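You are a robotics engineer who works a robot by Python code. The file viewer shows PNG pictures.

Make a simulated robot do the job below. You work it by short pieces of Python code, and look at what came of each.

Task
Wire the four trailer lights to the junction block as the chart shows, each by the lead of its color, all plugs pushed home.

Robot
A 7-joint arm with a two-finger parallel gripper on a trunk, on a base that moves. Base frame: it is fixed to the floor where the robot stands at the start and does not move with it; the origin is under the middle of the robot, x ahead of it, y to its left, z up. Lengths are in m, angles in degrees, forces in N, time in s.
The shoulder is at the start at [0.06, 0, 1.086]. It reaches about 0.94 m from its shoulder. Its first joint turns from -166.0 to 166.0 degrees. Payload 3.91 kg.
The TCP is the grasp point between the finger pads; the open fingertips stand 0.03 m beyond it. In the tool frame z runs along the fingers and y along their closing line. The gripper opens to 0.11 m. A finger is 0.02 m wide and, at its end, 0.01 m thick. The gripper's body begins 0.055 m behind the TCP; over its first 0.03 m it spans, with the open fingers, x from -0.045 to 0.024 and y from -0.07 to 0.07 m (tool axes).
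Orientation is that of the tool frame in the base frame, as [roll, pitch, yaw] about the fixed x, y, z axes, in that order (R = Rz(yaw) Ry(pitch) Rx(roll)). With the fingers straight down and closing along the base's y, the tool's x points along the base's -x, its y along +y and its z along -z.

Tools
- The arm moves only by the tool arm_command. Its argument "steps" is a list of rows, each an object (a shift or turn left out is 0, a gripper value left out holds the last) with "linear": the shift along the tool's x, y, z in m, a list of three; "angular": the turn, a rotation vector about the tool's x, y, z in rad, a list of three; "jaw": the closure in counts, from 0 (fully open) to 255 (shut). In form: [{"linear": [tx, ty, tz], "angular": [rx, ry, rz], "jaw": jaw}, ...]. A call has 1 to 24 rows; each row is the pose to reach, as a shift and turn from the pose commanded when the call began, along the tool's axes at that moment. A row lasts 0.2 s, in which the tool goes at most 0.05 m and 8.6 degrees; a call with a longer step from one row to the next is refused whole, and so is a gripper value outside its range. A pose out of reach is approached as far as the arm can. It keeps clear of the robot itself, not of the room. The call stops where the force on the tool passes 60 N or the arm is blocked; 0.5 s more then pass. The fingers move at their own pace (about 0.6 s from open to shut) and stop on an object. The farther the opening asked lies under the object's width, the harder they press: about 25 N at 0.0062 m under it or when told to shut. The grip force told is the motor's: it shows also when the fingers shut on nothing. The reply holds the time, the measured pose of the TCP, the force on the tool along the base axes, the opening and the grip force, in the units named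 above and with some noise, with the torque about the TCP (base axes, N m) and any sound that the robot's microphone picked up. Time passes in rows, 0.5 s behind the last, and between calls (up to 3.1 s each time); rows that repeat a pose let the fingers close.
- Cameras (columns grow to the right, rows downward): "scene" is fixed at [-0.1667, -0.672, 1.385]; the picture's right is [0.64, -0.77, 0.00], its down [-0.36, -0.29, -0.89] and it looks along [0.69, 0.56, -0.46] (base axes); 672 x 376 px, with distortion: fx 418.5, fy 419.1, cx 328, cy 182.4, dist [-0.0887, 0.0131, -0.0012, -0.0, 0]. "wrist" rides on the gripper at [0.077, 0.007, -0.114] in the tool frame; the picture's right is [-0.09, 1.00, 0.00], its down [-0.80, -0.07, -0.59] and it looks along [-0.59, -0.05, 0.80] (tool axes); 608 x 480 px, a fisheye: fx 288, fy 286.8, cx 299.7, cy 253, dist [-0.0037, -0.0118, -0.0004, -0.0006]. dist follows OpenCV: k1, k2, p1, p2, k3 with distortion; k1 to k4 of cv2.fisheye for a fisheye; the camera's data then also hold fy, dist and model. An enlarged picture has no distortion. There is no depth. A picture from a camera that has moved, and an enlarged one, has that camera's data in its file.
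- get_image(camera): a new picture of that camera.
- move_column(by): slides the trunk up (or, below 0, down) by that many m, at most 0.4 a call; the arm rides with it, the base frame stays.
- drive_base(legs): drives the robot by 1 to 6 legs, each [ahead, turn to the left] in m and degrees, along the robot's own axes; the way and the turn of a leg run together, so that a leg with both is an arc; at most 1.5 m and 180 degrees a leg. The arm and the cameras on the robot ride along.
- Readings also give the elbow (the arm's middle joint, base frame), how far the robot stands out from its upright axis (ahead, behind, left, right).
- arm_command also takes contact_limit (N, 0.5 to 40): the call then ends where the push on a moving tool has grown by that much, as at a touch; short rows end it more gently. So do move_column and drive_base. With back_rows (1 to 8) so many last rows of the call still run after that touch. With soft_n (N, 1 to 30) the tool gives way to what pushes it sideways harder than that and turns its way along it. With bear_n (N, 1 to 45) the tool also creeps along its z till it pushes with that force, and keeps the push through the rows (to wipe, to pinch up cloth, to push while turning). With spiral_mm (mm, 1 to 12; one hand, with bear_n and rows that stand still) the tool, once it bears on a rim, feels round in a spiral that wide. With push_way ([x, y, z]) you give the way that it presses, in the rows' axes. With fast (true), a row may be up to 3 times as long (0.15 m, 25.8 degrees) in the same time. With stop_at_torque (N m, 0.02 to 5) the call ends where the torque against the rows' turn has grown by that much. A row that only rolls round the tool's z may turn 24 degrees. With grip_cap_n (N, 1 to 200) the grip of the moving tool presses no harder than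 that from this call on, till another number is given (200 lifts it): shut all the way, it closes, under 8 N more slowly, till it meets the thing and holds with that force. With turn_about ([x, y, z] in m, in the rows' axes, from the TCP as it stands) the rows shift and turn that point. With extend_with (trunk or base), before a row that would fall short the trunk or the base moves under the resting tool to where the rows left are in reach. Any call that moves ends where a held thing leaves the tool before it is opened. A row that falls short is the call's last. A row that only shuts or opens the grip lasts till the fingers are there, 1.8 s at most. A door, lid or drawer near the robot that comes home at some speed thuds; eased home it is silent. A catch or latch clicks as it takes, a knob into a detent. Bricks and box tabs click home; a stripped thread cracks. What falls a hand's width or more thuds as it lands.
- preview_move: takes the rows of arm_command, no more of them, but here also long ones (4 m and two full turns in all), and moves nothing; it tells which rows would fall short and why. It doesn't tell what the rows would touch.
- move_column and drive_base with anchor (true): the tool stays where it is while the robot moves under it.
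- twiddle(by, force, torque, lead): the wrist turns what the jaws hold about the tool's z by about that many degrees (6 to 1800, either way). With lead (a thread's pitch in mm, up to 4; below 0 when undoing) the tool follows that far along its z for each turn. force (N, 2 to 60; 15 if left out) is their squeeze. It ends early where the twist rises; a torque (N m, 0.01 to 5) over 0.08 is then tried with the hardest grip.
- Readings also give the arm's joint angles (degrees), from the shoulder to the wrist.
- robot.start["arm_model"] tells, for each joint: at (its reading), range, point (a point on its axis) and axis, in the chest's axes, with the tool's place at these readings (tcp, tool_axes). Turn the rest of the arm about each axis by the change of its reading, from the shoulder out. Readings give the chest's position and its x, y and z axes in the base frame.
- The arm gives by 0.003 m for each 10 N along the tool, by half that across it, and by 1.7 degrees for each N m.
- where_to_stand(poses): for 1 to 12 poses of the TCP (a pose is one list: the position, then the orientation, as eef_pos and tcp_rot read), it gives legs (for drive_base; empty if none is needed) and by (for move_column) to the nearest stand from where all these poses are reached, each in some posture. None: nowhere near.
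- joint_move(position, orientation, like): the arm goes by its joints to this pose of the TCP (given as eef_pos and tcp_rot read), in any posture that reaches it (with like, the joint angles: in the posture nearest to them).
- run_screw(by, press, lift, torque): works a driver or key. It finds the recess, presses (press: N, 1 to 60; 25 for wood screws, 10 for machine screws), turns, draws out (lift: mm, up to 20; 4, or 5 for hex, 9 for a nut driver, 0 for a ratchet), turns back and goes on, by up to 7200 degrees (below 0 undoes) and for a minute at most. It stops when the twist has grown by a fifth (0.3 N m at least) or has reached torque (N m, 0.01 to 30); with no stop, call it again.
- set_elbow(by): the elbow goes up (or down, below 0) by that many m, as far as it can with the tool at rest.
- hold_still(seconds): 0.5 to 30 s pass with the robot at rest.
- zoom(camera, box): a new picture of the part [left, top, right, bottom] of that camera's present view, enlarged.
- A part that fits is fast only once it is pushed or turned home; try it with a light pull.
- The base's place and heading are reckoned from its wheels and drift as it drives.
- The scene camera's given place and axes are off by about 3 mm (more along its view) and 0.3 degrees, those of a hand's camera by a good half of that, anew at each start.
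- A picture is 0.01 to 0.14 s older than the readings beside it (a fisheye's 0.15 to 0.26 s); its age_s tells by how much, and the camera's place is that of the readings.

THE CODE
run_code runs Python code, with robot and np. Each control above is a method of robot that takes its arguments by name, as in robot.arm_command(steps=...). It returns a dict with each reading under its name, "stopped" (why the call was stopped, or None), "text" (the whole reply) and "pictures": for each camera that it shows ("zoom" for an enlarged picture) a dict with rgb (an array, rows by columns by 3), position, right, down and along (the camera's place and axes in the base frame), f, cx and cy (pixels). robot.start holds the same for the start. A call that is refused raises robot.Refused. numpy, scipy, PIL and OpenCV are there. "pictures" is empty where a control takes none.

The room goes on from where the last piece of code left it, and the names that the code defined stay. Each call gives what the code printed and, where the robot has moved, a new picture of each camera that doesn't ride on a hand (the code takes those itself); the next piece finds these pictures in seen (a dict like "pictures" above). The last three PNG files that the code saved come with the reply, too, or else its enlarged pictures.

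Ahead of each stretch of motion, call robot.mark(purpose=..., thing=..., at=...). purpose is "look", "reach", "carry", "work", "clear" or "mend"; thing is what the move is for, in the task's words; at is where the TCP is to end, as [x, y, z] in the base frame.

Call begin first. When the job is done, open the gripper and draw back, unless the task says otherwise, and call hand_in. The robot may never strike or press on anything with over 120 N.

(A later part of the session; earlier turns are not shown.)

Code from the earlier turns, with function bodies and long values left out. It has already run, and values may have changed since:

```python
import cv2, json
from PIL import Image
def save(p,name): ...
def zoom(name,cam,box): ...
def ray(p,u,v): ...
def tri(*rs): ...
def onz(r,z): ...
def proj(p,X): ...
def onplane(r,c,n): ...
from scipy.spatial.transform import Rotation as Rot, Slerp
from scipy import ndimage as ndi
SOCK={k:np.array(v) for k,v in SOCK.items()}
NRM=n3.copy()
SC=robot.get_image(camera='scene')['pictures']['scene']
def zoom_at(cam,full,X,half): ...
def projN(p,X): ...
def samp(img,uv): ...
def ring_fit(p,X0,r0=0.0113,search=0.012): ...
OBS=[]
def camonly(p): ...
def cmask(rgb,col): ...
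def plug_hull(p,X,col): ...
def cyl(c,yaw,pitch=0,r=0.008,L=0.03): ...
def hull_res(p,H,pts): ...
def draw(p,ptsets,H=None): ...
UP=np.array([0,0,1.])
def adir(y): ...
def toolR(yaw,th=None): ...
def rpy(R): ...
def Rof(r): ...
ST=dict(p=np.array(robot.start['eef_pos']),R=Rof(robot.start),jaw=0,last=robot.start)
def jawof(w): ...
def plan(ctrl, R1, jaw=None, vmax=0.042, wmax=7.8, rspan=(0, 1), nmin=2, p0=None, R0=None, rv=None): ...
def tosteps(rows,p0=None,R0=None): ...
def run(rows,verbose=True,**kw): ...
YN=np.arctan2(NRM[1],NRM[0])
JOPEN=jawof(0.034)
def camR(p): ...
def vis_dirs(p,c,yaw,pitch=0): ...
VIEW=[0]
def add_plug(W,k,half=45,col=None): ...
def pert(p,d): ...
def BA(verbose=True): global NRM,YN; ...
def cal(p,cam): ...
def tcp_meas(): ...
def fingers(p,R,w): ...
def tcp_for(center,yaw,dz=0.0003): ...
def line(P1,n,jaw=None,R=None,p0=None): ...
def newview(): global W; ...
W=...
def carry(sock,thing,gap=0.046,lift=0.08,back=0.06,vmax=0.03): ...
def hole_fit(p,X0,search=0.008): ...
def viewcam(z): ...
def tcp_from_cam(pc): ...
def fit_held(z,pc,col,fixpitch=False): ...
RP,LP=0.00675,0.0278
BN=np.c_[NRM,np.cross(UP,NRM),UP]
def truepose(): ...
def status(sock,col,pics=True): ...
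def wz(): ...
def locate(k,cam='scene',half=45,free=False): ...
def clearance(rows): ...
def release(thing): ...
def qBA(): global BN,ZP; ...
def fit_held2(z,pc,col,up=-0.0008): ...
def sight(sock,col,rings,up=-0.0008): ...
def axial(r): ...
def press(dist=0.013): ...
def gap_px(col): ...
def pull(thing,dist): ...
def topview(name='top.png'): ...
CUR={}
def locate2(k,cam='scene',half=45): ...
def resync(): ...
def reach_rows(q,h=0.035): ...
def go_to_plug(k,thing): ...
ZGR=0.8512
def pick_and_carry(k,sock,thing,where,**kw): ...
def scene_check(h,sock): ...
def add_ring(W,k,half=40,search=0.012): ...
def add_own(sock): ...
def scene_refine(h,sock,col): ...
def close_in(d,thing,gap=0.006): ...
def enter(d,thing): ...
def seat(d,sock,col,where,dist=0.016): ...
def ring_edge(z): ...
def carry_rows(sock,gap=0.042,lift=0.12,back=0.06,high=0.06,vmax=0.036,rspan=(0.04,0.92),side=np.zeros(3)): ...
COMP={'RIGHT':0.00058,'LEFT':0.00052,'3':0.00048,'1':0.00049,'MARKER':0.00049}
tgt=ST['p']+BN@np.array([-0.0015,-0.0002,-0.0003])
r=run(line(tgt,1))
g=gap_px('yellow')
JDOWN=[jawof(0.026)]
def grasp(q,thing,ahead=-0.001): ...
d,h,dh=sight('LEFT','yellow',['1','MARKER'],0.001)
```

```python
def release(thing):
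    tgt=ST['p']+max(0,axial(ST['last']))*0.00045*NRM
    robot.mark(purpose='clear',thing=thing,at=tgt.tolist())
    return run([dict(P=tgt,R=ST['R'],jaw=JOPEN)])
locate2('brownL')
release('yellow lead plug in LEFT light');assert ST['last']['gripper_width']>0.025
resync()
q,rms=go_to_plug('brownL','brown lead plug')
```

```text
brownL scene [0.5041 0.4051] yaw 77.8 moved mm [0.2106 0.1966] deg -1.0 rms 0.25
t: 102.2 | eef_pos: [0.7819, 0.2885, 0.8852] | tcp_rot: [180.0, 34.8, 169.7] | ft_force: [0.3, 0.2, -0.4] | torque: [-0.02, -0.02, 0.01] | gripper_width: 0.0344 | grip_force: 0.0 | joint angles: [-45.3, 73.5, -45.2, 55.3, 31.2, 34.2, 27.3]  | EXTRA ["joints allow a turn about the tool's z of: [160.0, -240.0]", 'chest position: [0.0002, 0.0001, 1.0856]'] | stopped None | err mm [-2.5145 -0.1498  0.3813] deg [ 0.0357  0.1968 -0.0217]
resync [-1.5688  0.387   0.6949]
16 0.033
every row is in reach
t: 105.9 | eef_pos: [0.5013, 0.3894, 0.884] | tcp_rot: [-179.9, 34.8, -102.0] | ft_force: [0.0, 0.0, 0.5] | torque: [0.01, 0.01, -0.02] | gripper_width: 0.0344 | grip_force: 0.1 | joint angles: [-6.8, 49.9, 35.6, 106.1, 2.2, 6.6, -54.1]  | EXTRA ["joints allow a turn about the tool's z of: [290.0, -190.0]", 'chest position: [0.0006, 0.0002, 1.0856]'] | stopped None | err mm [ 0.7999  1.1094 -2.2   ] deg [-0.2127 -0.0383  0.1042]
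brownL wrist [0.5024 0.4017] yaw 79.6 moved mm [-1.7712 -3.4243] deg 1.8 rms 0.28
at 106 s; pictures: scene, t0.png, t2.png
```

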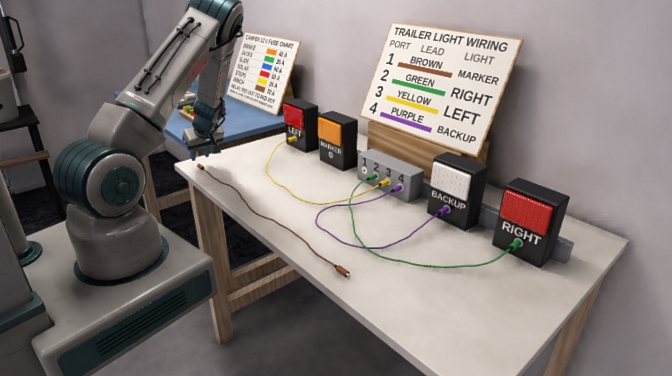

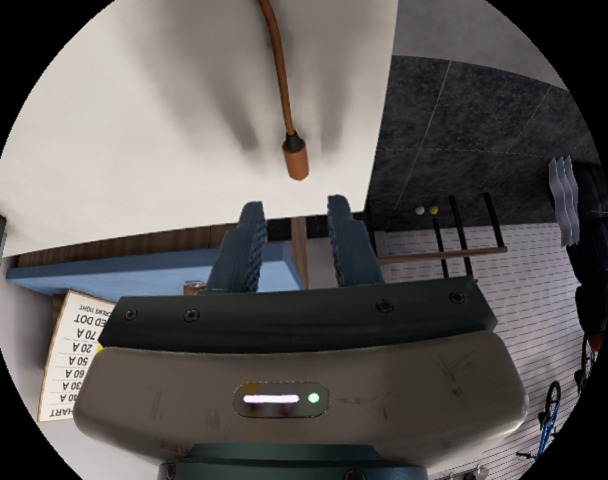

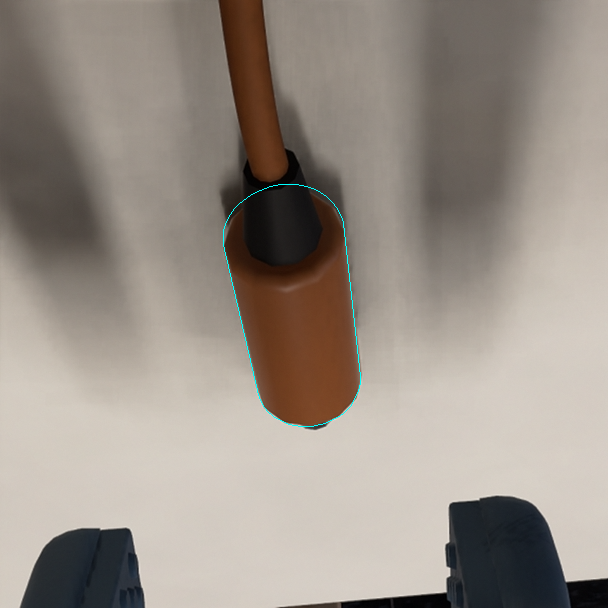

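```python
CUR['brownL'][:2]+=0.001*adir(CUR['brownL'][3])[:2];CUR['brownL'][3]=np.radians(79)
ZGR=0.8514
def pick_and_carry(k,sock,thing,where,**kw):
    resync()
    ok=grasp(CUR[k],thing,ahead=0.0);assert ok
    print('grasp z true',tcp_from_cam(cal(ST['zg'],'wrist'))[0]);h=fit_held2(ST['zg'],cal(ST['zg'],'wrist'),k[:-1],0.001)
    assert abs(h['q'][3])<0.08 and -0.004<h['q'][0]<0.005
    rows,p=carry_rows(sock,**kw);print(len(rows),clearance(rows)[0]);t=robot.preview_move(steps=tosteps(rows[:24]))['text'];print(t)
    assert t.startswith('every row') and clearance(rows)[0]>0.025
    robot.mark(purpose='carry',thing=thing+' to '+where,at=p.tolist())
    r=run(rows);assert not r['stopped']
    newview();save(W,'t0.png')
pick_and_carry('brownL','MARKER','brown lead plug','MARKER light',gap=0.042,lift=0.14,high=0.10,back=0.05,side=np.array([0.07,-0.04,0]))
qBA();add_own('MARKER')
d,h,dh=sight('MARKER','brown',['1'],0.001);d2=scene_refine(h,'MARKER','brown')
```

```text
resync [ 1.1262  1.7037 -1.6676]
t: 108.0 | eef_pos: [0.4996, 0.3829, 0.8506] | tcp_rot: [-179.8, 34.9, -101.2] | ft_force: [0.2, -1.0, -0.1] | torque: [0.03, 0.0, 0.03] | gripper_width: 0.0344 | grip_force: 0.1 | joint angles: [-6.3, 54.1, 35.4, 106.1, 0.4, 3.6, -55.8]  | EXTRA ["joints allow a turn about the tool's z of: [300.0, -190.0]", 'chest position: [0.0003, 0.0001, 1.0856]'] | stopped None | err mm [ 0.3492 -2.8799 -0.8   ] deg [-0.1297 -0.1416 -0.3146]
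t: 108.6 | eef_pos: [0.4997, 0.3831, 0.8503] | tcp_rot: [-179.8, 34.9, -101.2] | ft_force: [0.0, -0.4, 0.1] | mean force: [-0.55, -0.02, 0.02] | torque: [-0.02, 0.02, -0.05] | gripper_width: 0.0129 | grip_force: 25.1 | joint angles: [-6.3, 54.2, 35.3, 106.1, 0.4, 3.6, -55.8]  | EXTRA ['grip_force: 25.1', "joints allow a turn about the tool's z of: [300.0, -190.0]", 'chest position: [0.0004, 0.0001, 1.0856]'] | stopped None | err mm [ 0.4492 -2.6799 -1.1   ] deg [-0.1297 -0.1416 -0.3146]
grasp z true [0.5011 0.3836 0.8505]
held: ahead,left,r mm [ 5.365  -0.4138  6.6065] pitch,yaw [ 2.7643 -1.4912] rms 0.088
Traceback (most recent call last):
  File "code49", line 14, in <module>
    pick_and_carry('brownL','MARKER','brown lead plug','MARKER light',gap=0.042,lift=0.14,high=0.10,back=0.05,side=np.array([0.07,-0.04,0]))
    ~~~~~~~~~~~~~~^^^^^^^^^^^^^^^^^^^^^^^^^^^^^^^^^^^^^^^^^^^^^^^^^^^^^^^^^^^^^^^^^^^^^^^^^^^^^^^^^^^^^^^^^^^^^^^^^^^^^^^^^^^^^^^^^^^^^^^^^^
  File "code49", line 8, in pick_and_carry
    assert abs(h['q'][3])<0.08 and -0.004<h['q'][0]<0.005
           ^^^^^^^^^^^^^^^^^^^^^^^^^^^^^^^^^^^^^^^^^^^^^^
AssertionError
at 109 s; pictures: scene, t1.png
```

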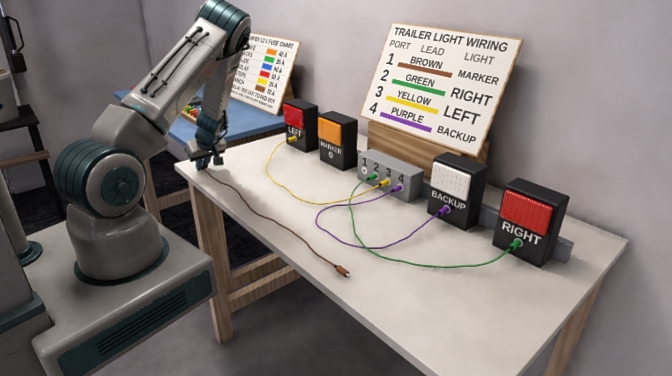

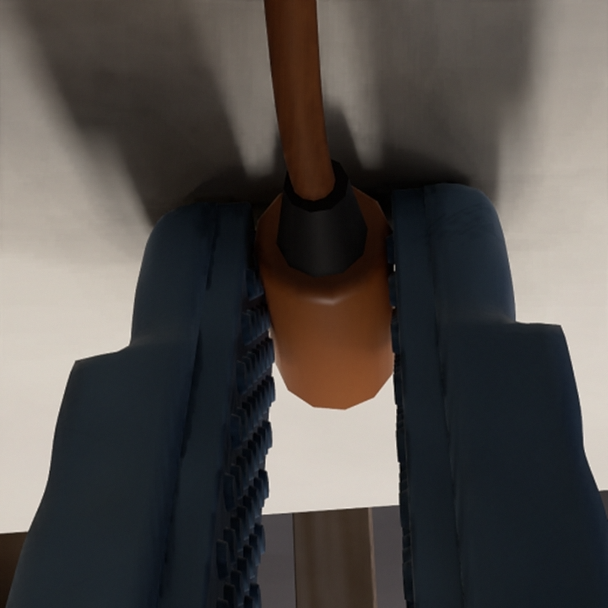

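```python
_cm=cmask
def cmask(rgb,col):
    if col!='brown': return _cm(rgb,col)
    hsv=cv2.cvtColor(cv2.GaussianBlur(np.asarray(rgb,np.uint8),(3,3),0),cv2.COLOR_RGB2HSV).astype(int);h,s,v=hsv[...,0],hsv[...,1],hsv[...,2]
    return (h>1)&(h<17)&(s>95)&(s*v/255>10)
fit_held2(ST['zg'],cal(ST['zg'],'wrist'),'brown',0.0015)
rows,p=carry_rows('MARKER',gap=0.046,lift=0.14,high=0.10,back=0.05,side=np.array([0.07,-0.04,0]));p=p.copy()
for r_ in rows[-6:]: r_['P']=r_['P']-0.0005*UP
print(len(rows),clearance(rows)[0]);t=robot.preview_move(steps=tosteps(rows[:24]))['text'];assert t.startswith('every row')
robot.mark(purpose='carry',thing='brown lead plug to MARKER light',at=rows[-1]['P'].tolist())
r=run(rows);assert not r['stopped']
newview();save(W,'t0.png')
qBA();add_own('MARKER')
d,h,dh=sight('MARKER','brown',['1'],0.0015);d2=scene_refine(h,'MARKER','brown')
```

```text
held: ahead,left,r mm [ 3.9805 -0.3896  6.7105] pitch,yaw [ 2.299  -1.2925] rms 0.057
21 0.058
t: 113.0 | eef_pos: [0.7171, 0.1071, 0.8842] | tcp_rot: [179.8, 35.1, 169.6] | ft_force: [-0.5, 0.0, -0.4] | torque: [-0.03, -0.04, -0.03] | gripper_width: 0.0126 | grip_force: 24.5 | joint angles: [-32.2, 52.8, -27.9, 93.0, 38.9, 7.7, -6.2]  | EXTRA ["joints allow a turn about the tool's z of: [210.0, -260.0]", 'chest position: [0.0004, 0.0002, 1.0858]'] | stopped None | err mm [-2.4837 -0.2131 -0.6894] deg [ 0.1432 -0.1277 -0.0515]
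mount [  73.712     5.8161 -114.4885    0.1885    0.1134    0.056 ]
BA: ZP 0.8272 yn -10.23 S4 [ 0.7301 -0.1885  0.8609] wrist [ 1.3608 -0.4839  0.6995  0.5797  3.1887 -1.5148] V [-0.  0. -0. -0.  0. -0.]
own ring r 0.010776944742137718 0.0006419388704071768 [-0.0036 -0.0197  0.1903]
1 off mm [-0.212  -1.1743  1.6676] r 11.13 score 0.85 res 0.015 True
BA: ZP 0.8272 yn -10.26 S4 [ 0.7303 -0.1885  0.8609] wrist [ 1.3099 -0.541   0.7036  0.522   2.9295 -1.3483] V [-0.5914 -0.8924 -0.224   1.0133 -0.8357  0.1479]
hole seen - model [-0.      0.0566  0.0208] r 3.27 score 0.55
held: ahead,left,r mm [ 4.1543 -0.3405  6.8219] pitch,yaw [ 1.1955 -0.8943] rms 0.079
hole - tip [19.7415  3.596  -1.0194] yaw off -1.1268774474584535
true-cmd [-1.1252 -2.4325  0.0496] [ 0.0678  0.0022 -0.2554]
slide mm [14.9632] res [ 9.   8.3  7.5  8.   9.  10.1 11.  11.9 12.6 13.3 13.9  5.6  4.2  2.9  1.5  0.2 -1.1] hole - tip [6.339  4.3211 5.5946]
at 113 s; pictures: scene, t0.png, t1.png, t3.png
```

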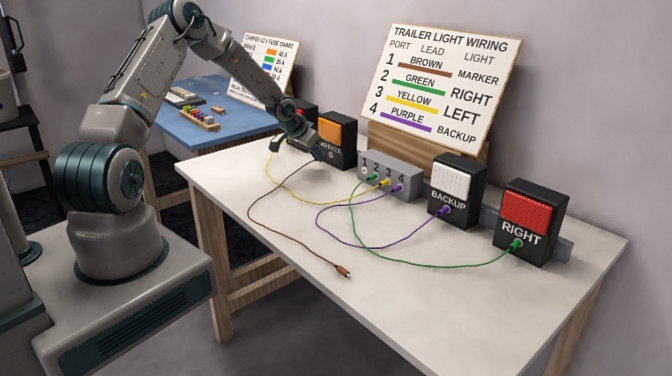

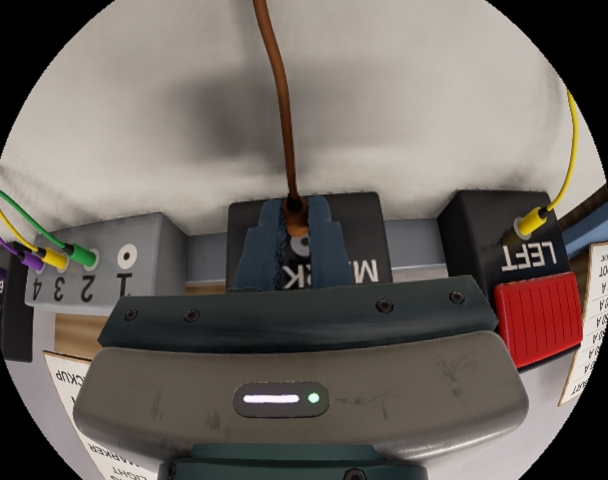

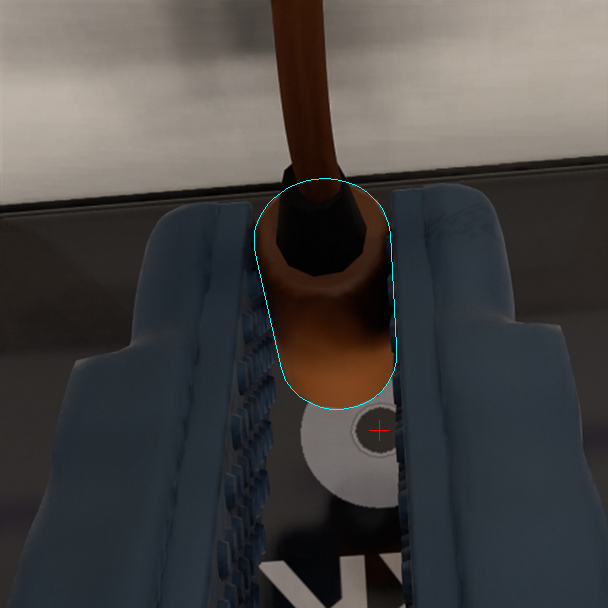

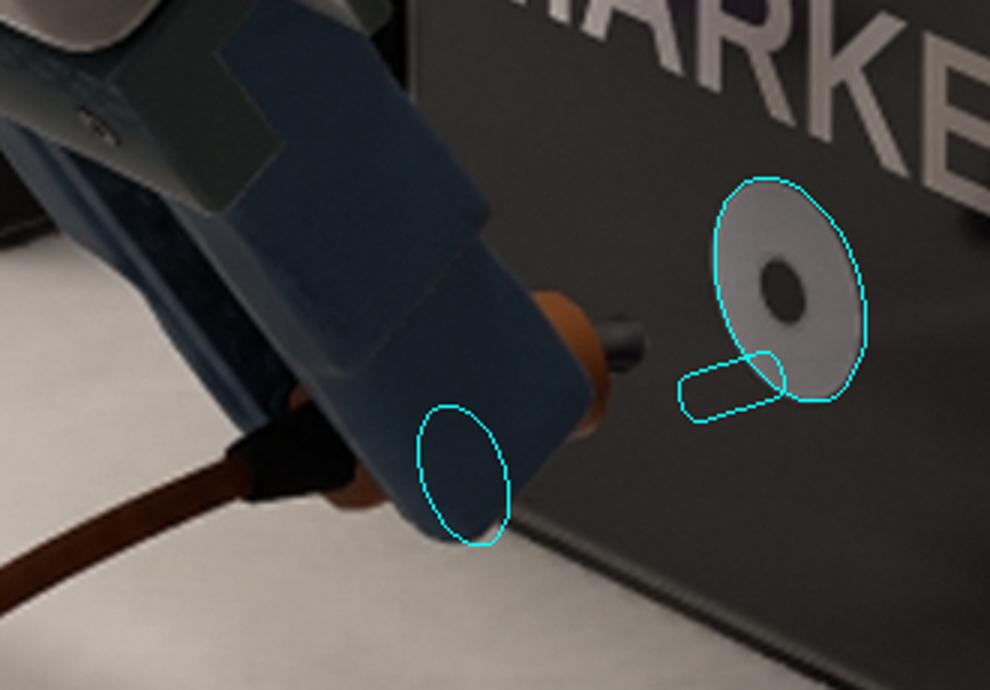

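```python
def scene_pin(h,sock,uv=None):
    z2=cal(zoom_at('scene',SC,h['c'],30),'scene')
    if uv is not None:
        X=onplane(ray(z2,170+(uv[0]-1)/3,90+(uv[1]-1)/3),h['tip'],BN[:,1]);print('hole - pin end centre',BN.T@(SOCK[sock]-X)*1e3)
    c=h['c'];im=draw(z2,[cyl(c,h['yaw'],0,0.0067,LP),cyl(c+0.0185*adir(h['yaw']),h['yaw'],0,0.0024,0.009),cyl(SOCK[sock],YN,0,0.011,0)])
    Image.fromarray(im[90:320,170:500]).resize((990,690),Image.BICUBIC).save('t3.png')
scene_pin(h,'MARKER',(623,343))
```

```text
hole - pin end centre [23.6987  3.596  -2.3352]
at 113 s; pictures: t3.png
```

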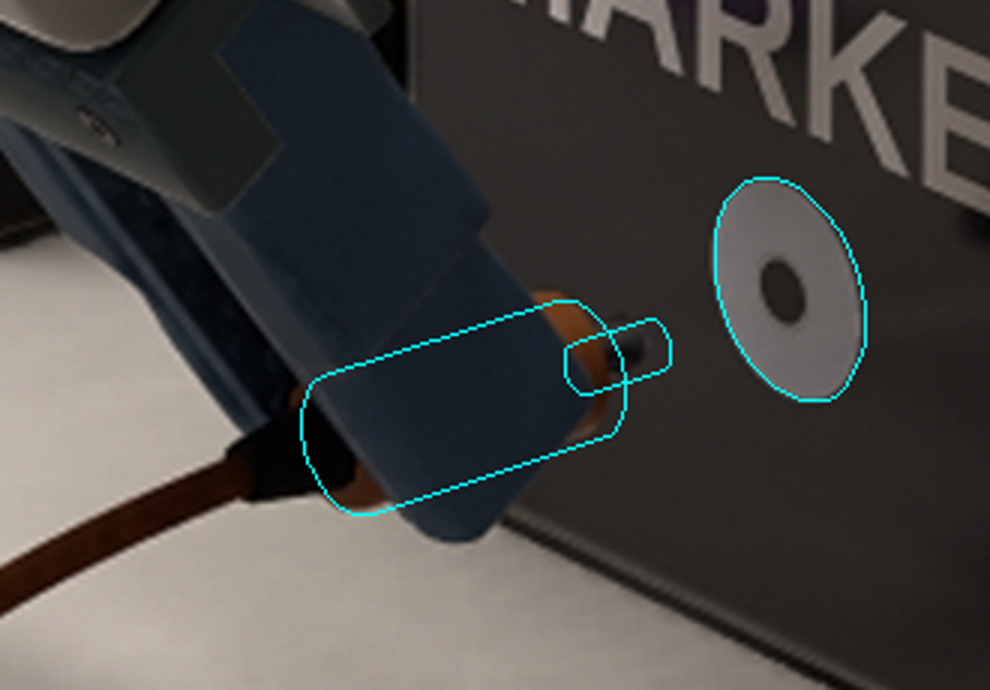

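```python
close_in(np.array([0.0213,0.0031,-0.0019]),'brown lead plug to MARKER light',gap=0.008)
newview();d,h,dh=sight('MARKER','brown',['1'],0.0024);scene_pin(h,'MARKER')
```

```text
t: 114.1 | eef_pos: [0.7307, 0.1077, 0.8832] | tcp_rot: [179.8, 35.1, 169.6] | ft_force: [0.1, 0.4, -0.1] | torque: [0.03, 0.04, -0.03] | gripper_width: 0.0126 | grip_force: 25.5 | joint angles: [-32.2, 54.8, -28.9, 89.8, 38.8, 9.6, -5.3]  | EXTRA ["joints allow a turn about the tool's z of: [200.0, -260.0]", 'chest position: [0.0003, 0.0001, 1.0858]'] | stopped None | err mm [-2.5232 -0.2954  0.2106] deg [ 0.1432 -0.1277 -0.0515]
mount [  75.5022    6.8778 -114.3985    0.0639    0.0745    0.1089]
1 off mm [-0.6254 -3.4561  0.6296] r 11.22 score 0.84 res 0.015 True
BA: ZP 0.8273 yn -10.25 S4 [ 0.7302 -0.1886  0.861 ] wrist [ 1.298  -0.5197  0.6924  0.4809  3.021  -1.3275] V [ 0.1913 -0.2374  0.2233  0.2936  0.4484  0.2205]
hole seen - model [-0.      0.366   0.2971] r 3.35 score 0.72
held: ahead,left,r mm [ 2.416  -0.2368  6.7152] pitch,yaw [ 1.527  -0.7093] rms 0.101
hole - tip [ 8.7462 -1.9284 -0.4581] yaw off -0.8504218126789086
true-cmd [-1.4145 -0.3159  0.5409] [ 0.2066 -0.1098 -0.1611]
at 114 s; pictures: scene, t1.png, t3.png
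```

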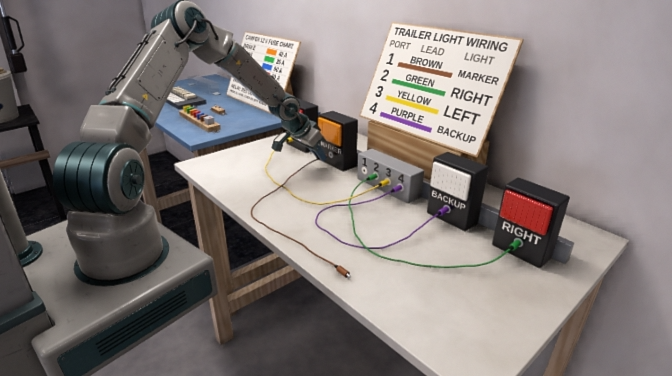

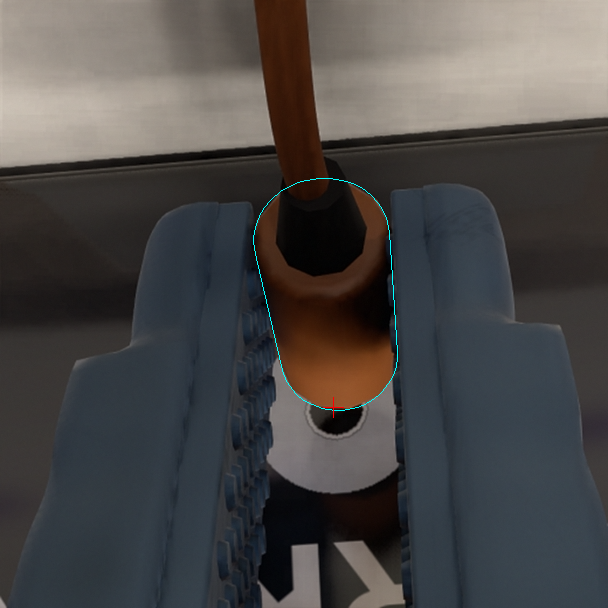

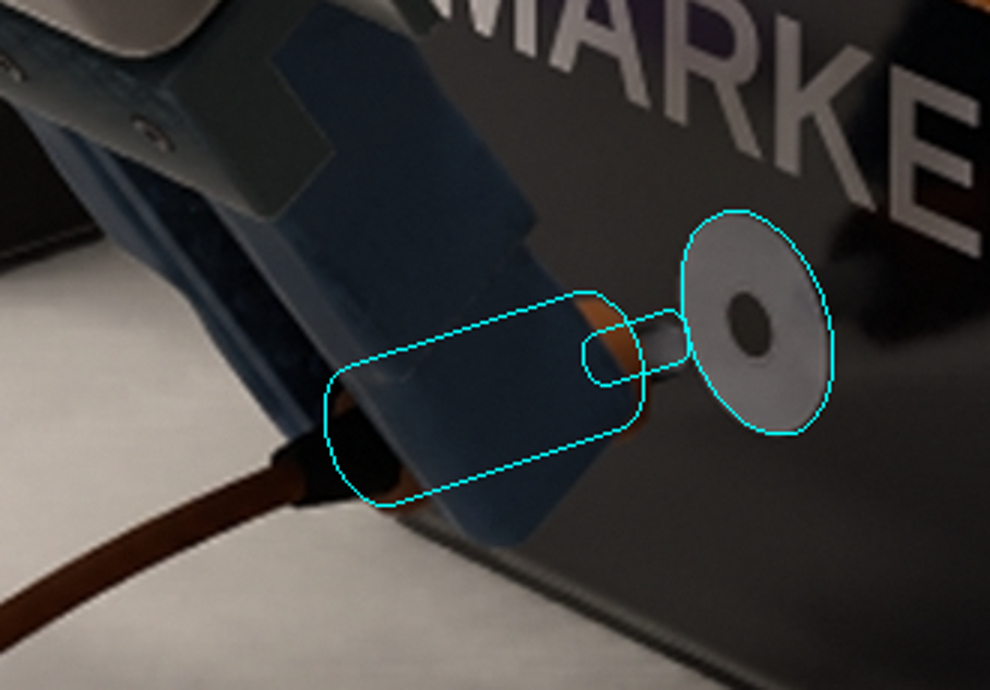

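```python
def ring_edge(z,y0=408):
    g=np.asarray(z['rgb'],float).mean(2)[:,338:356].mean(1);d=-ndi.gaussian_filter1d(g,1.2,order=1);k=y0+d[y0:y0+45].argmax();w=np.clip(d[k-3:k+4],0,None);return k-3+w@np.arange(7)/w.sum()
def gap_px(col):
    z=wz();m=cmask(z['rgb'],col)[:,338:356].mean(1)>0.5;y=360
    while m[y]: y+=1
    e=ring_edge(z,y+12);return y,round(e,1),round(e-y,1)
COMP['MARKER']=0.00051
print(seat(np.array([0.0083,-0.0015,0.0003]),'MARKER','brown','MARKER light',dist=0.0148))
```

```text
t: 116.2 | eef_pos: [0.7422, 0.1041, 0.8839] | tcp_rot: [180.0, 34.6, 169.6] | ft_force: [-0.8, 0.6, 0.1] | torque: [-0.01, 0.02, 0.01] | gripper_width: 0.0126 | grip_force: 25.2 | joint angles: [-31.7, 56.1, -29.8, 87.0, 38.5, 11.8, -4.7]  | EXTRA ["joints allow a turn about the tool's z of: [200.0, -260.0]", 'chest position: [0.0003, 0.0001, 1.0858]', "stopped in row 6: the force on the tool changed by as much as was asked; the commanded pose now lies on the row's line, as far along as the tool got"] | stopped stopped in row 6: the force on the tool changed by as much as was asked; the commanded pose now lies on the row's line, as far along as the tool got | err mm [-2.8597 -0.2299  0.6106] deg [ 0.0716  0.3935 -0.1663]
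enter F [-0.894  0.448  0.1  ]
fingertip rel socket [-23.1096   1.5341  -2.8696] cmd [-23.4991   0.7433  -1.7132] force [-0.894  0.448  0.1  ]
held: ahead,left,up mm [ 1.2815 -0.1096  2.9157] pitch,yaw [ 0.0015 -0.6165] rms 0.109
plug centre rel socket [-21.8284   1.421    0.0461]
False
at 116 s; pictures: scene, t1.png, t2.png
```

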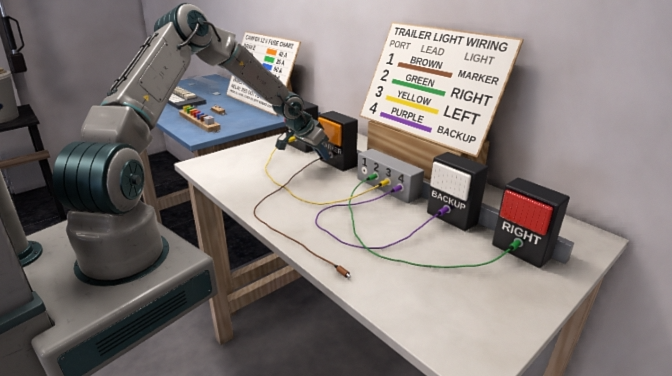

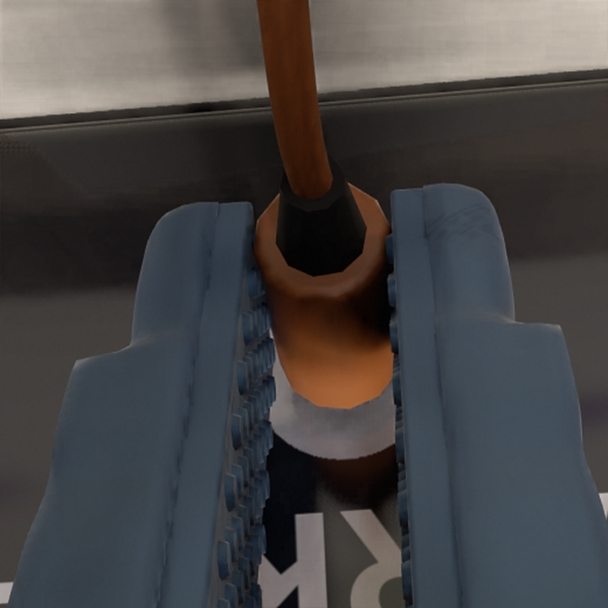

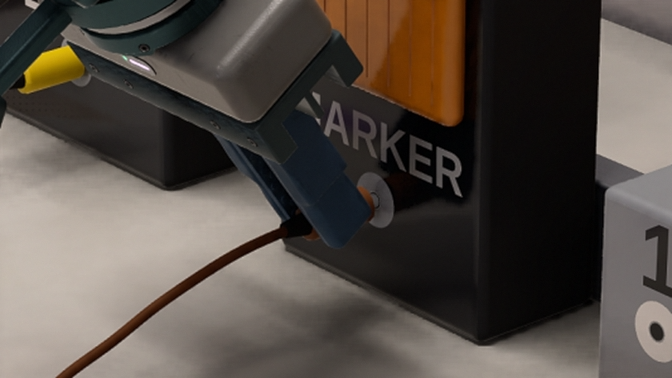

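```python
print(gap_px('brown'))
z2=zoom_at('scene',SC,SOCK['MARKER']-0.005*NRM,14);im=np.clip(np.asarray(z2['rgb'],float)*1.8,0,255).astype(np.uint8);z2['rgb']=im
Image.fromarray(np.vstack([im,draw(cal(z2,'scene'),[cyl(SOCK['MARKER'],YN,0,0.011,0),cyl(SOCK['MARKER'],YN,0,0.0032,0)])])).save('t3.png')
newview();d,h,dh=sight('MARKER','brown',['1'],0.0024)
```

```text
(409, np.float64(458.8), np.float64(49.8))
mount [  77.1872    7.6588 -113.1407    0.1165    0.0033   -0.0767]
1 off mm [-0.4181 -2.311  -0.6527] r 11.23 score 0.84 res 0.013 True
BA: ZP 0.8272 yn -10.25 S4 [ 0.7303 -0.1885  0.8609] wrist [ 1.303  -0.5497  0.7248  0.6032  3.0789 -1.415 ] V [-0.2735  0.4907 -0.0962 -0.5518 -0.4111 -0.4447]
hole seen - model [ 0.     -2.8462  3.157 ] r 2.79 score 0.11
held: ahead,left,r mm [ 2.1094 -0.1543  6.7292] pitch,yaw [ 0.8852 -0.5456] rms 0.104
hole - tip [-2.0737 -0.5949 -0.2115] yaw off -0.7212859796520075
true-cmd [ 0.5121  0.3908 -0.6235] [-0.1585 -0.0576 -0.0235]
at 116 s; pictures: t3.png, t1.png
```

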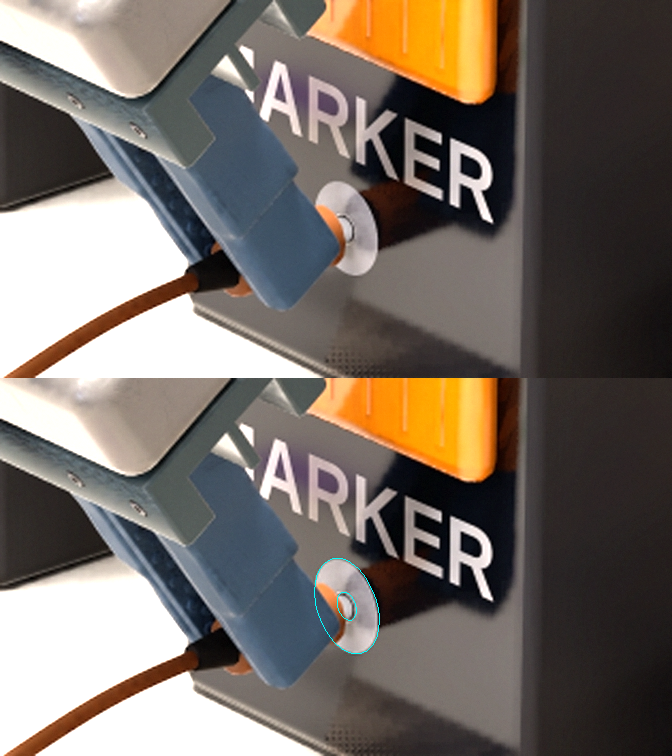

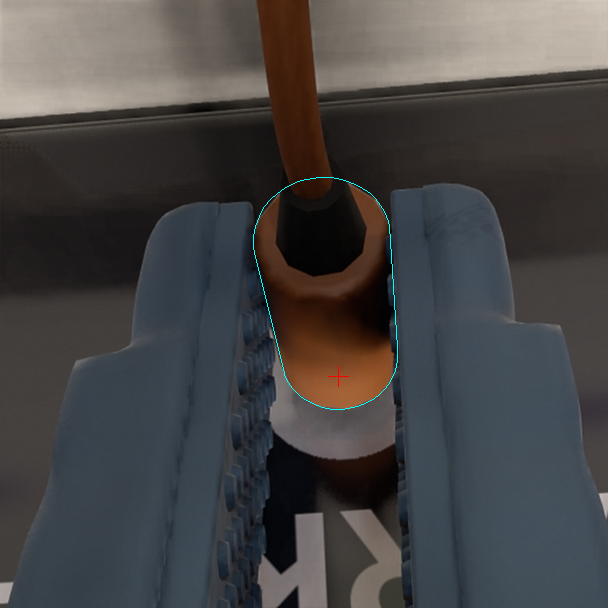

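```python
ST['R']=toolR(YN)
def finish(sock,col,where,dist):
    robot.mark(purpose='work',thing=f'{col} lead plug into {where}',at=(ST['p']+0.0065*NRM).tolist())
    r=press(dist);F=axial(r);g=gap_px(col);heard='snap' in r['text'];print('press F',BN.T@np.array(r['ft_force']),g,heard)
    if r['stopped'] or not heard or F>-12 or g[2]>35: status(sock,col);return False
    r=pull(f'{col} lead plug in {where}',(-F+3.5)*COMP[sock]);print('pull F',BN.T@np.array(r['ft_force']),gap_px(col))
    status(sock,col);return True
print(finish('MARKER','brown','MARKER light',0.0155))
```

```text
t: 118.7 | eef_pos: [0.7471, 0.1027, 0.8829] | tcp_rot: [180.0, 34.4, 169.8] | ft_force: [-4.1, 0.2, 2.0] | torque: [-0.01, 0.1, 0.04] | gripper_width: 0.0126 | grip_force: 25.3 | joint angles: [-31.3, 56.8, -30.1, 85.4, 38.1, 12.9, -4.3]  | EXTRA ["joints allow a turn about the tool's z of: [200.0, -250.0]", 'chest position: [0.0002, 0.0002, 1.0858]', 'heard: snap', "stopped in row 9: the force on the tool changed by as much as was asked; the commanded pose now lies on the row's line, as far along as the tool got"] | stopped stopped in row 9: the force on the tool changed by as much as was asked; the commanded pose now lies on the row's line, as far along as the tool got | err mm [-10.3527   1.3578  -1.    ] deg [0.1065 0.5905 0.0488]
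press F [-4.0702 -0.5327  2.    ] (410, np.float64(441.1), np.float64(31.1)) True
fingertip rel socket [-18.0195   0.1477  -1.606 ] cmd [-18.5196   0.1928  -2.6498] force [-4.0702 -0.5327  2.    ]
held: ahead,left,up mm [ 0.9952 -0.0315  3.0464] pitch,yaw [ 0.002  -0.3765] rms 0.148
plug centre rel socket [-17.0243   0.1155   1.4404]
False
at 119 s; pictures: scene, t1.png, t2.png
```

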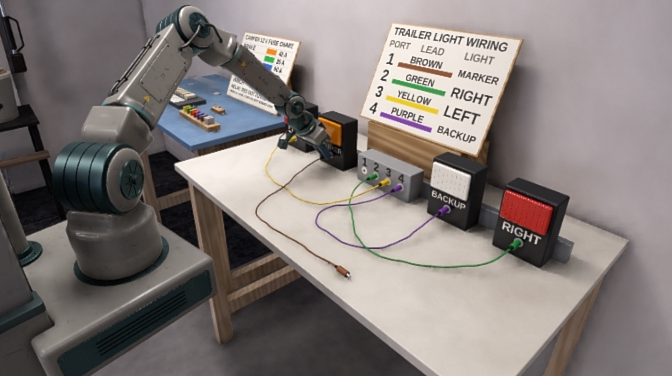

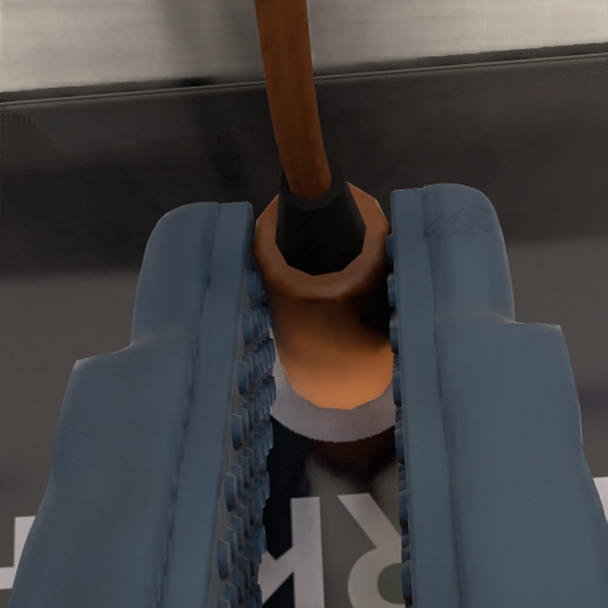

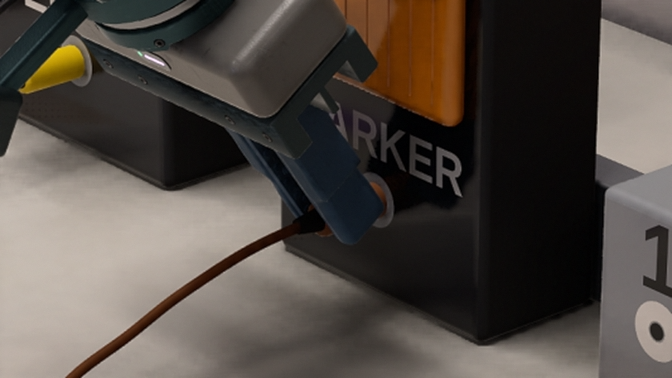

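```python
ST['R']=toolR(YN)
tgt=ST['p']-0.004*NRM
robot.mark(purpose='work',thing='light pull on brown lead plug in MARKER light',at=tgt.tolist())
r=run(line(tgt,2));g=gap_px('brown');print(BN.T@np.array(r['ft_force']),g)
assert axial(r)>2 and g[2]<35
locate2('brownR')
release('brown lead plug in MARKER light');assert ST['last']['gripper_width']>0.025
resync()
q,rms=go_to_plug('brownR','brown lead, other plug')
```

```text
t: 119.4 | eef_pos: [0.7468, 0.1026, 0.8824] | tcp_rot: [179.8, 35.0, 169.8] | ft_force: [4.2, 1.5, -2.3] | torque: [0.05, 0.0, 0.05] | gripper_width: 0.0126 | grip_force: 25.3 | joint angles: [-31.1, 56.3, -29.4, 86.3, 38.2, 11.3, -4.8]  | EXTRA ["joints allow a turn about the tool's z of: [200.0, -260.0]", 'chest position: [0.0016, 0.0009, 1.0863]'] | stopped None | err mm [ 3.6362 -0.8117 -0.5   ] deg [ 0.1612 -0.0291  0.1635]
[ 3.8661  2.2233 -2.3   ] (410, np.float64(441.7), np.float64(31.7))
brownR scene [ 0.3841 -0.2591] yaw -101.4 moved mm [-0.2653 -1.0934] deg -0.8 rms 0.24
t: 120.1 | eef_pos: [0.7482, 0.1027, 0.885] | tcp_rot: [179.9, 35.1, 169.7] | ft_force: [0.0, -0.2, 0.1] | torque: [0.0, -0.04, 0.03] | gripper_width: 0.0335 | grip_force: 0.0 | joint angles: [-31.0, 56.4, -29.4, 86.2, 38.1, 11.5, -4.8]  | EXTRA ["joints allow a turn about the tool's z of: [200.0, -260.0]", 'chest position: [-0.0016, 0.0006, 1.0854]'] | stopped None | err mm [ 3.3242 -0.4022  2.1   ] deg [ 0.0627 -0.113   0.0062]
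resync [ 3.5019 -0.8672  1.9255]
17 0.035
every row is in reach
t: 124.0 | eef_pos: [0.3877, -0.2409, 0.884] | tcp_rot: [179.8, 35.1, 78.4] | ft_force: [-0.3, -0.1, -0.7] | torque: [0.0, -0.01, 0.01] | gripper_width: 0.0335 | grip_force: 0.1 | joint angles: [-32.1, 59.2, -63.4, 130.8, 55.4, 18.7, 34.8]  | EXTRA ["joints allow a turn about the tool's z of: [150.0, -320.0]", 'chest position: [-0.0015, 0.0007, 1.0859]'] | stopped None | err mm [ 0.2069  1.3225 -2.4   ] deg [-0.1307 -0.1405 -0.0529]
brownR wrist [ 0.3846 -0.2597] yaw -100.9 moved mm [ 0.4911 -0.6341] deg 0.5 rms 0.08
at 124 s; pictures: scene, t0.png, t2.png
```

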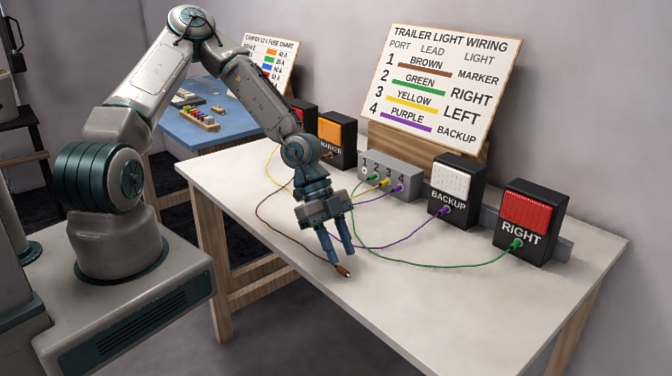

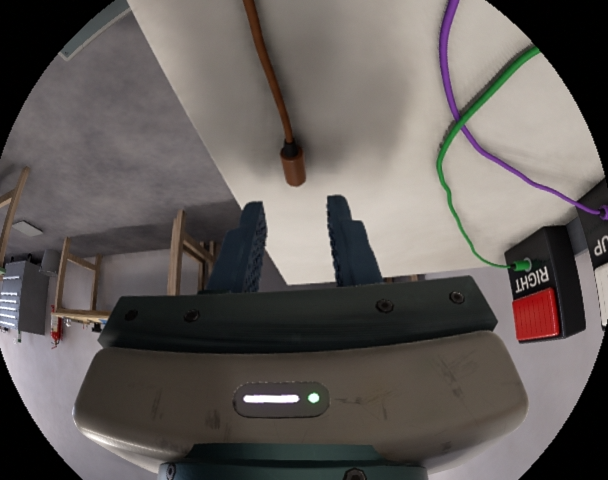

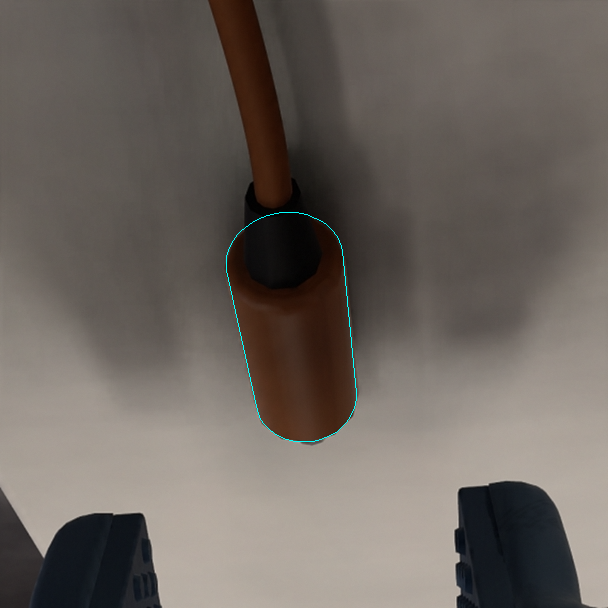

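```python
def carry_rows(sock,gap=0.042,lift=0.12,back=0.06,high=0.06,vmax=0.036,rspan=(0.04,0.9),side=np.zeros(3)):
    p,R=tcp_for(SOCK[sock]-gap*NRM,YN,-0.0008);p1=p-0.012*NRM
    rows=plan([ST['p']+lift*UP+side,p1-back*NRM+high*UP,p1],R,vmax=vmax,wmax=7.5,rspan=rspan)
    rows+=[dict(P=p1+s*NRM,R=R) for s in (0.004,0.0072,0.0096,0.0112,0.012)]
    return rows,p
pick_and_carry('brownR','1','brown lead plug','port 1',gap=0.042,lift=0.14,high=0.10,back=0.04,side=np.array([0.05,0.0,0]))
qBA();add_own('1')
d,h,dh=sight('1','brown',[],0.0015);scene_pin(h,'1')
print('cmd tip rel socket',BN.T@(ST['p']+0.03*ST['R'][:,2]-SOCK['1'])*1e3)
```

```text
resync [ 0.5566  0.6654 -1.8422]
t: 126.1 | eef_pos: [0.3868, -0.2439, 0.8515] | tcp_rot: [179.7, 35.0, 79.1] | ft_force: [-1.2, 0.0, 0.0] | torque: [0.01, -0.03, -0.03] | gripper_width: 0.0335 | grip_force: 0.1 | joint angles: [-27.4, 59.9, -56.1, 130.2, 58.8, 12.8, 33.0]  | EXTRA ["joints allow a turn about the tool's z of: [150.0, -330.0]", 'chest position: [-0.0015, 0.0006, 1.0859]'] | stopped None | err mm [-1.0354 -1.0728  0.1   ] deg [-0.0465 -0.2413  0.1992]
t: 126.7 | eef_pos: [0.3869, -0.2439, 0.8514] | tcp_rot: [179.7, 35.0, 79.1] | ft_force: [0.7, 0.4, 0.0] | mean force: [0.13, -0.2, 0.06] | torque: [-0.01, 0.05, 0.03] | gripper_width: 0.0124 | grip_force: 25.2 | joint angles: [-27.4, 59.9, -56.1, 130.2, 58.8, 12.8, 33.0]  | EXTRA ['grip_force: 25.2', "joints allow a turn about the tool's z of: [150.0, -330.0]", 'chest position: [-0.0015, 0.0006, 1.0859]'] | stopped None | err mm [-0.9354 -1.0728  0.    ] deg [-0.0465 -0.2413  0.1992]
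grasp z true [ 0.3882 -0.242   0.8521]
held: ahead,left,r mm [ 0.0655 -0.2419  6.8266] pitch,yaw [ 0.0485 -1.2532] rms 0.09
23 0.054
every row is in reach
t: 131.5 | eef_pos: [0.6945, -0.0429, 0.8851] | tcp_rot: [-179.8, 35.1, 169.6] | ft_force: [0.6, 0.2, -0.3] | torque: [0.0, -0.01, 0.02] | gripper_width: 0.0124 | grip_force: 24.8 | joint angles: [-3.1, 45.6, -7.3, 101.6, 22.6, -1.7, -12.7]  | EXTRA ["joints allow a turn about the tool's z of: [260.0, -310.0]", 'chest position: [-0.0015, 0.0006, 1.0851]'] | stopped None | err mm [-2.1016 -0.96    0.4542] deg [-0.179  -0.069  -0.2661]
mount [  76.0771    7.5319 -113.3861    0.0362   -0.0357   -0.0054]
BA: ZP 0.8272 yn -10.25 S4 [ 0.7303 -0.1885  0.8609] wrist [ 1.303  -0.5497  0.7248  0.6032  3.0789 -1.415 ] V [ 0.  0. -0. -0.  0.  0.]
own ring r 0.010936100924292183 0.0004945260216676801 [-0.1284 -0.7103 -0.0796]
BA: ZP 0.8272 yn -10.25 S4 [ 0.7303 -0.1885  0.8609] wrist [ 1.303  -0.5497  0.7248  0.6032  3.0789 -1.415 ] V [-0. -0. -0.  0. -0. -0.]
hole seen - model [-0.      1.4681 -0.5575] r 3.31 score 0.61
held: ahead,left,r mm [-0.9269 -0.2066  6.7588] pitch,yaw [-0.252  -1.2962] rms 0.088
hole - tip [20.5742  1.5408 -0.9551] yaw off -1.5829935393462207
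true-cmd [-0.8063 -0.4077  0.196 ] [-0.2011 -0.1624 -0.2871]
cmd tip rel socket [-42.   -0.   -0.8]
at 132 s; pictures: scene, t0.png, t1.png, t3.png
```

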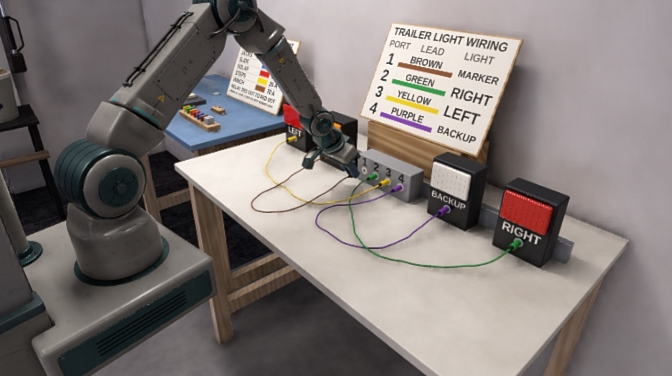

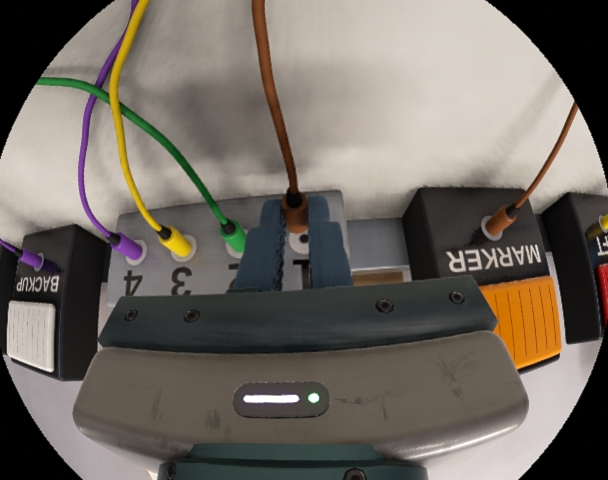

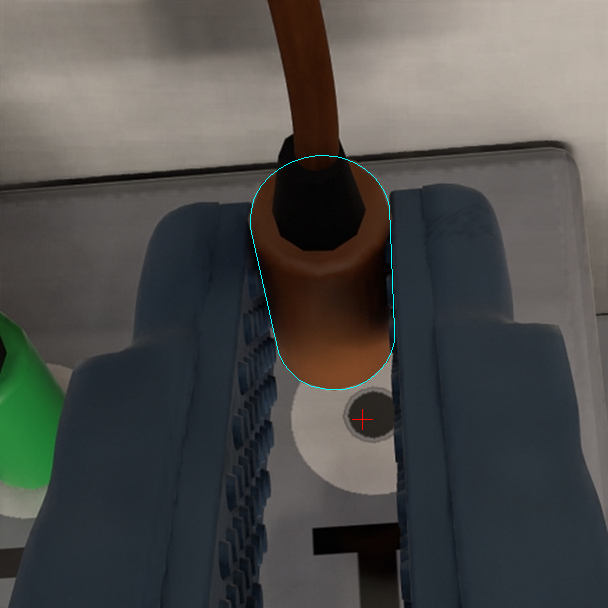

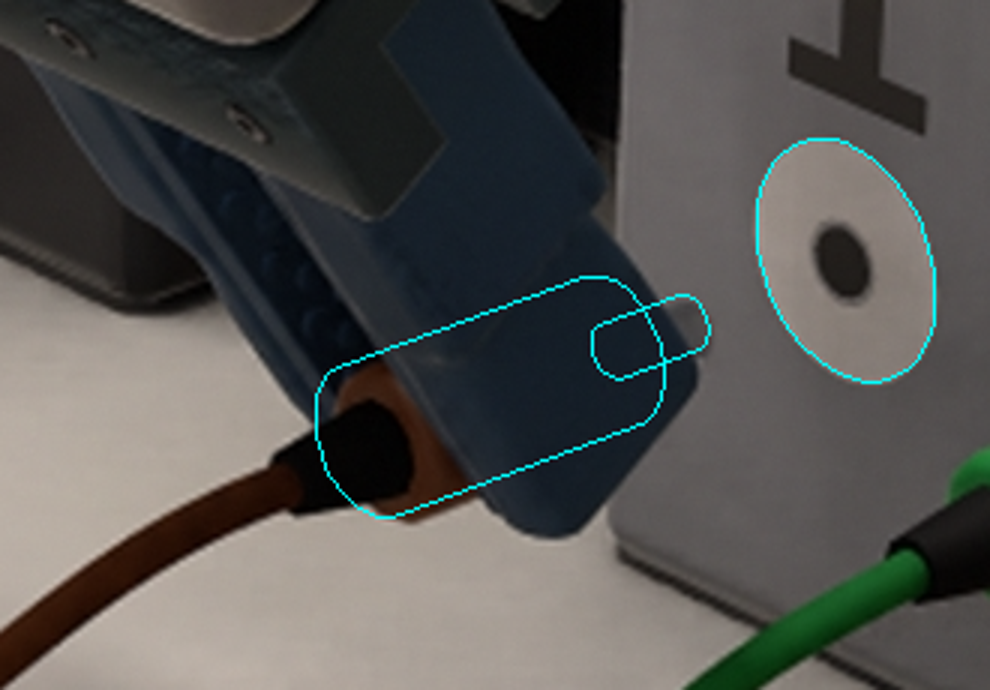

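```python
z1=wz();hf=hole_fit(z1,onplane(ray(z1,372,414),SOCK['1'],NRM),0.001);print(hf)
OBS.append(dict(cam='wrist',name='1',p=camonly(z1),uv=hf['uv'],ang=0.0111/np.linalg.norm(SOCK['1']-cal(z1,'wrist')['position']),view=VIEW[0]))
d,h,dh=sight('1','brown',[],0.001);d2=scene_refine(h,'1','brown')
```

```text
{'C': array([ 0.7548, -0.0529,  0.8608]), 'r': np.float64(0.0033265059203262254), 'uv': array([372.9197, 414.2218]), 'score': 0.6066296100616455}
BA: ZP 0.8271 yn -10.24 S4 [ 0.7303 -0.1884  0.8608] wrist [ 1.2624 -0.5818  0.7737  0.6377  3.2107 -1.4217] V [-0.9186  0.3952  0.0337 -0.4819 -1.0012 -0.0391]
hole seen - model [-0.      0.1481 -0.0653] r 3.31 score 0.61
held: ahead,left,r mm [-0.0212 -0.2798  6.8017] pitch,yaw [-0.0541 -1.2858] rms 0.087
hole - tip [19.6151  2.9057 -0.9505] yaw off -1.6320284753396055
true-cmd [-0.9043 -1.4935  0.5709] [-0.227  -0.1814 -0.3421]
slide mm [0.1471] res [ 2.8  1.3 -0.2 -0.2 -0.2 -0.1 -0.1 -0.1 -0.   0.1  0.1 -0.  -0.1 -0.   0.   0.1  0.2] hole - tip [19.4835  2.9139 -0.8852]
at 132 s; pictures: t1.png, t3.png
```

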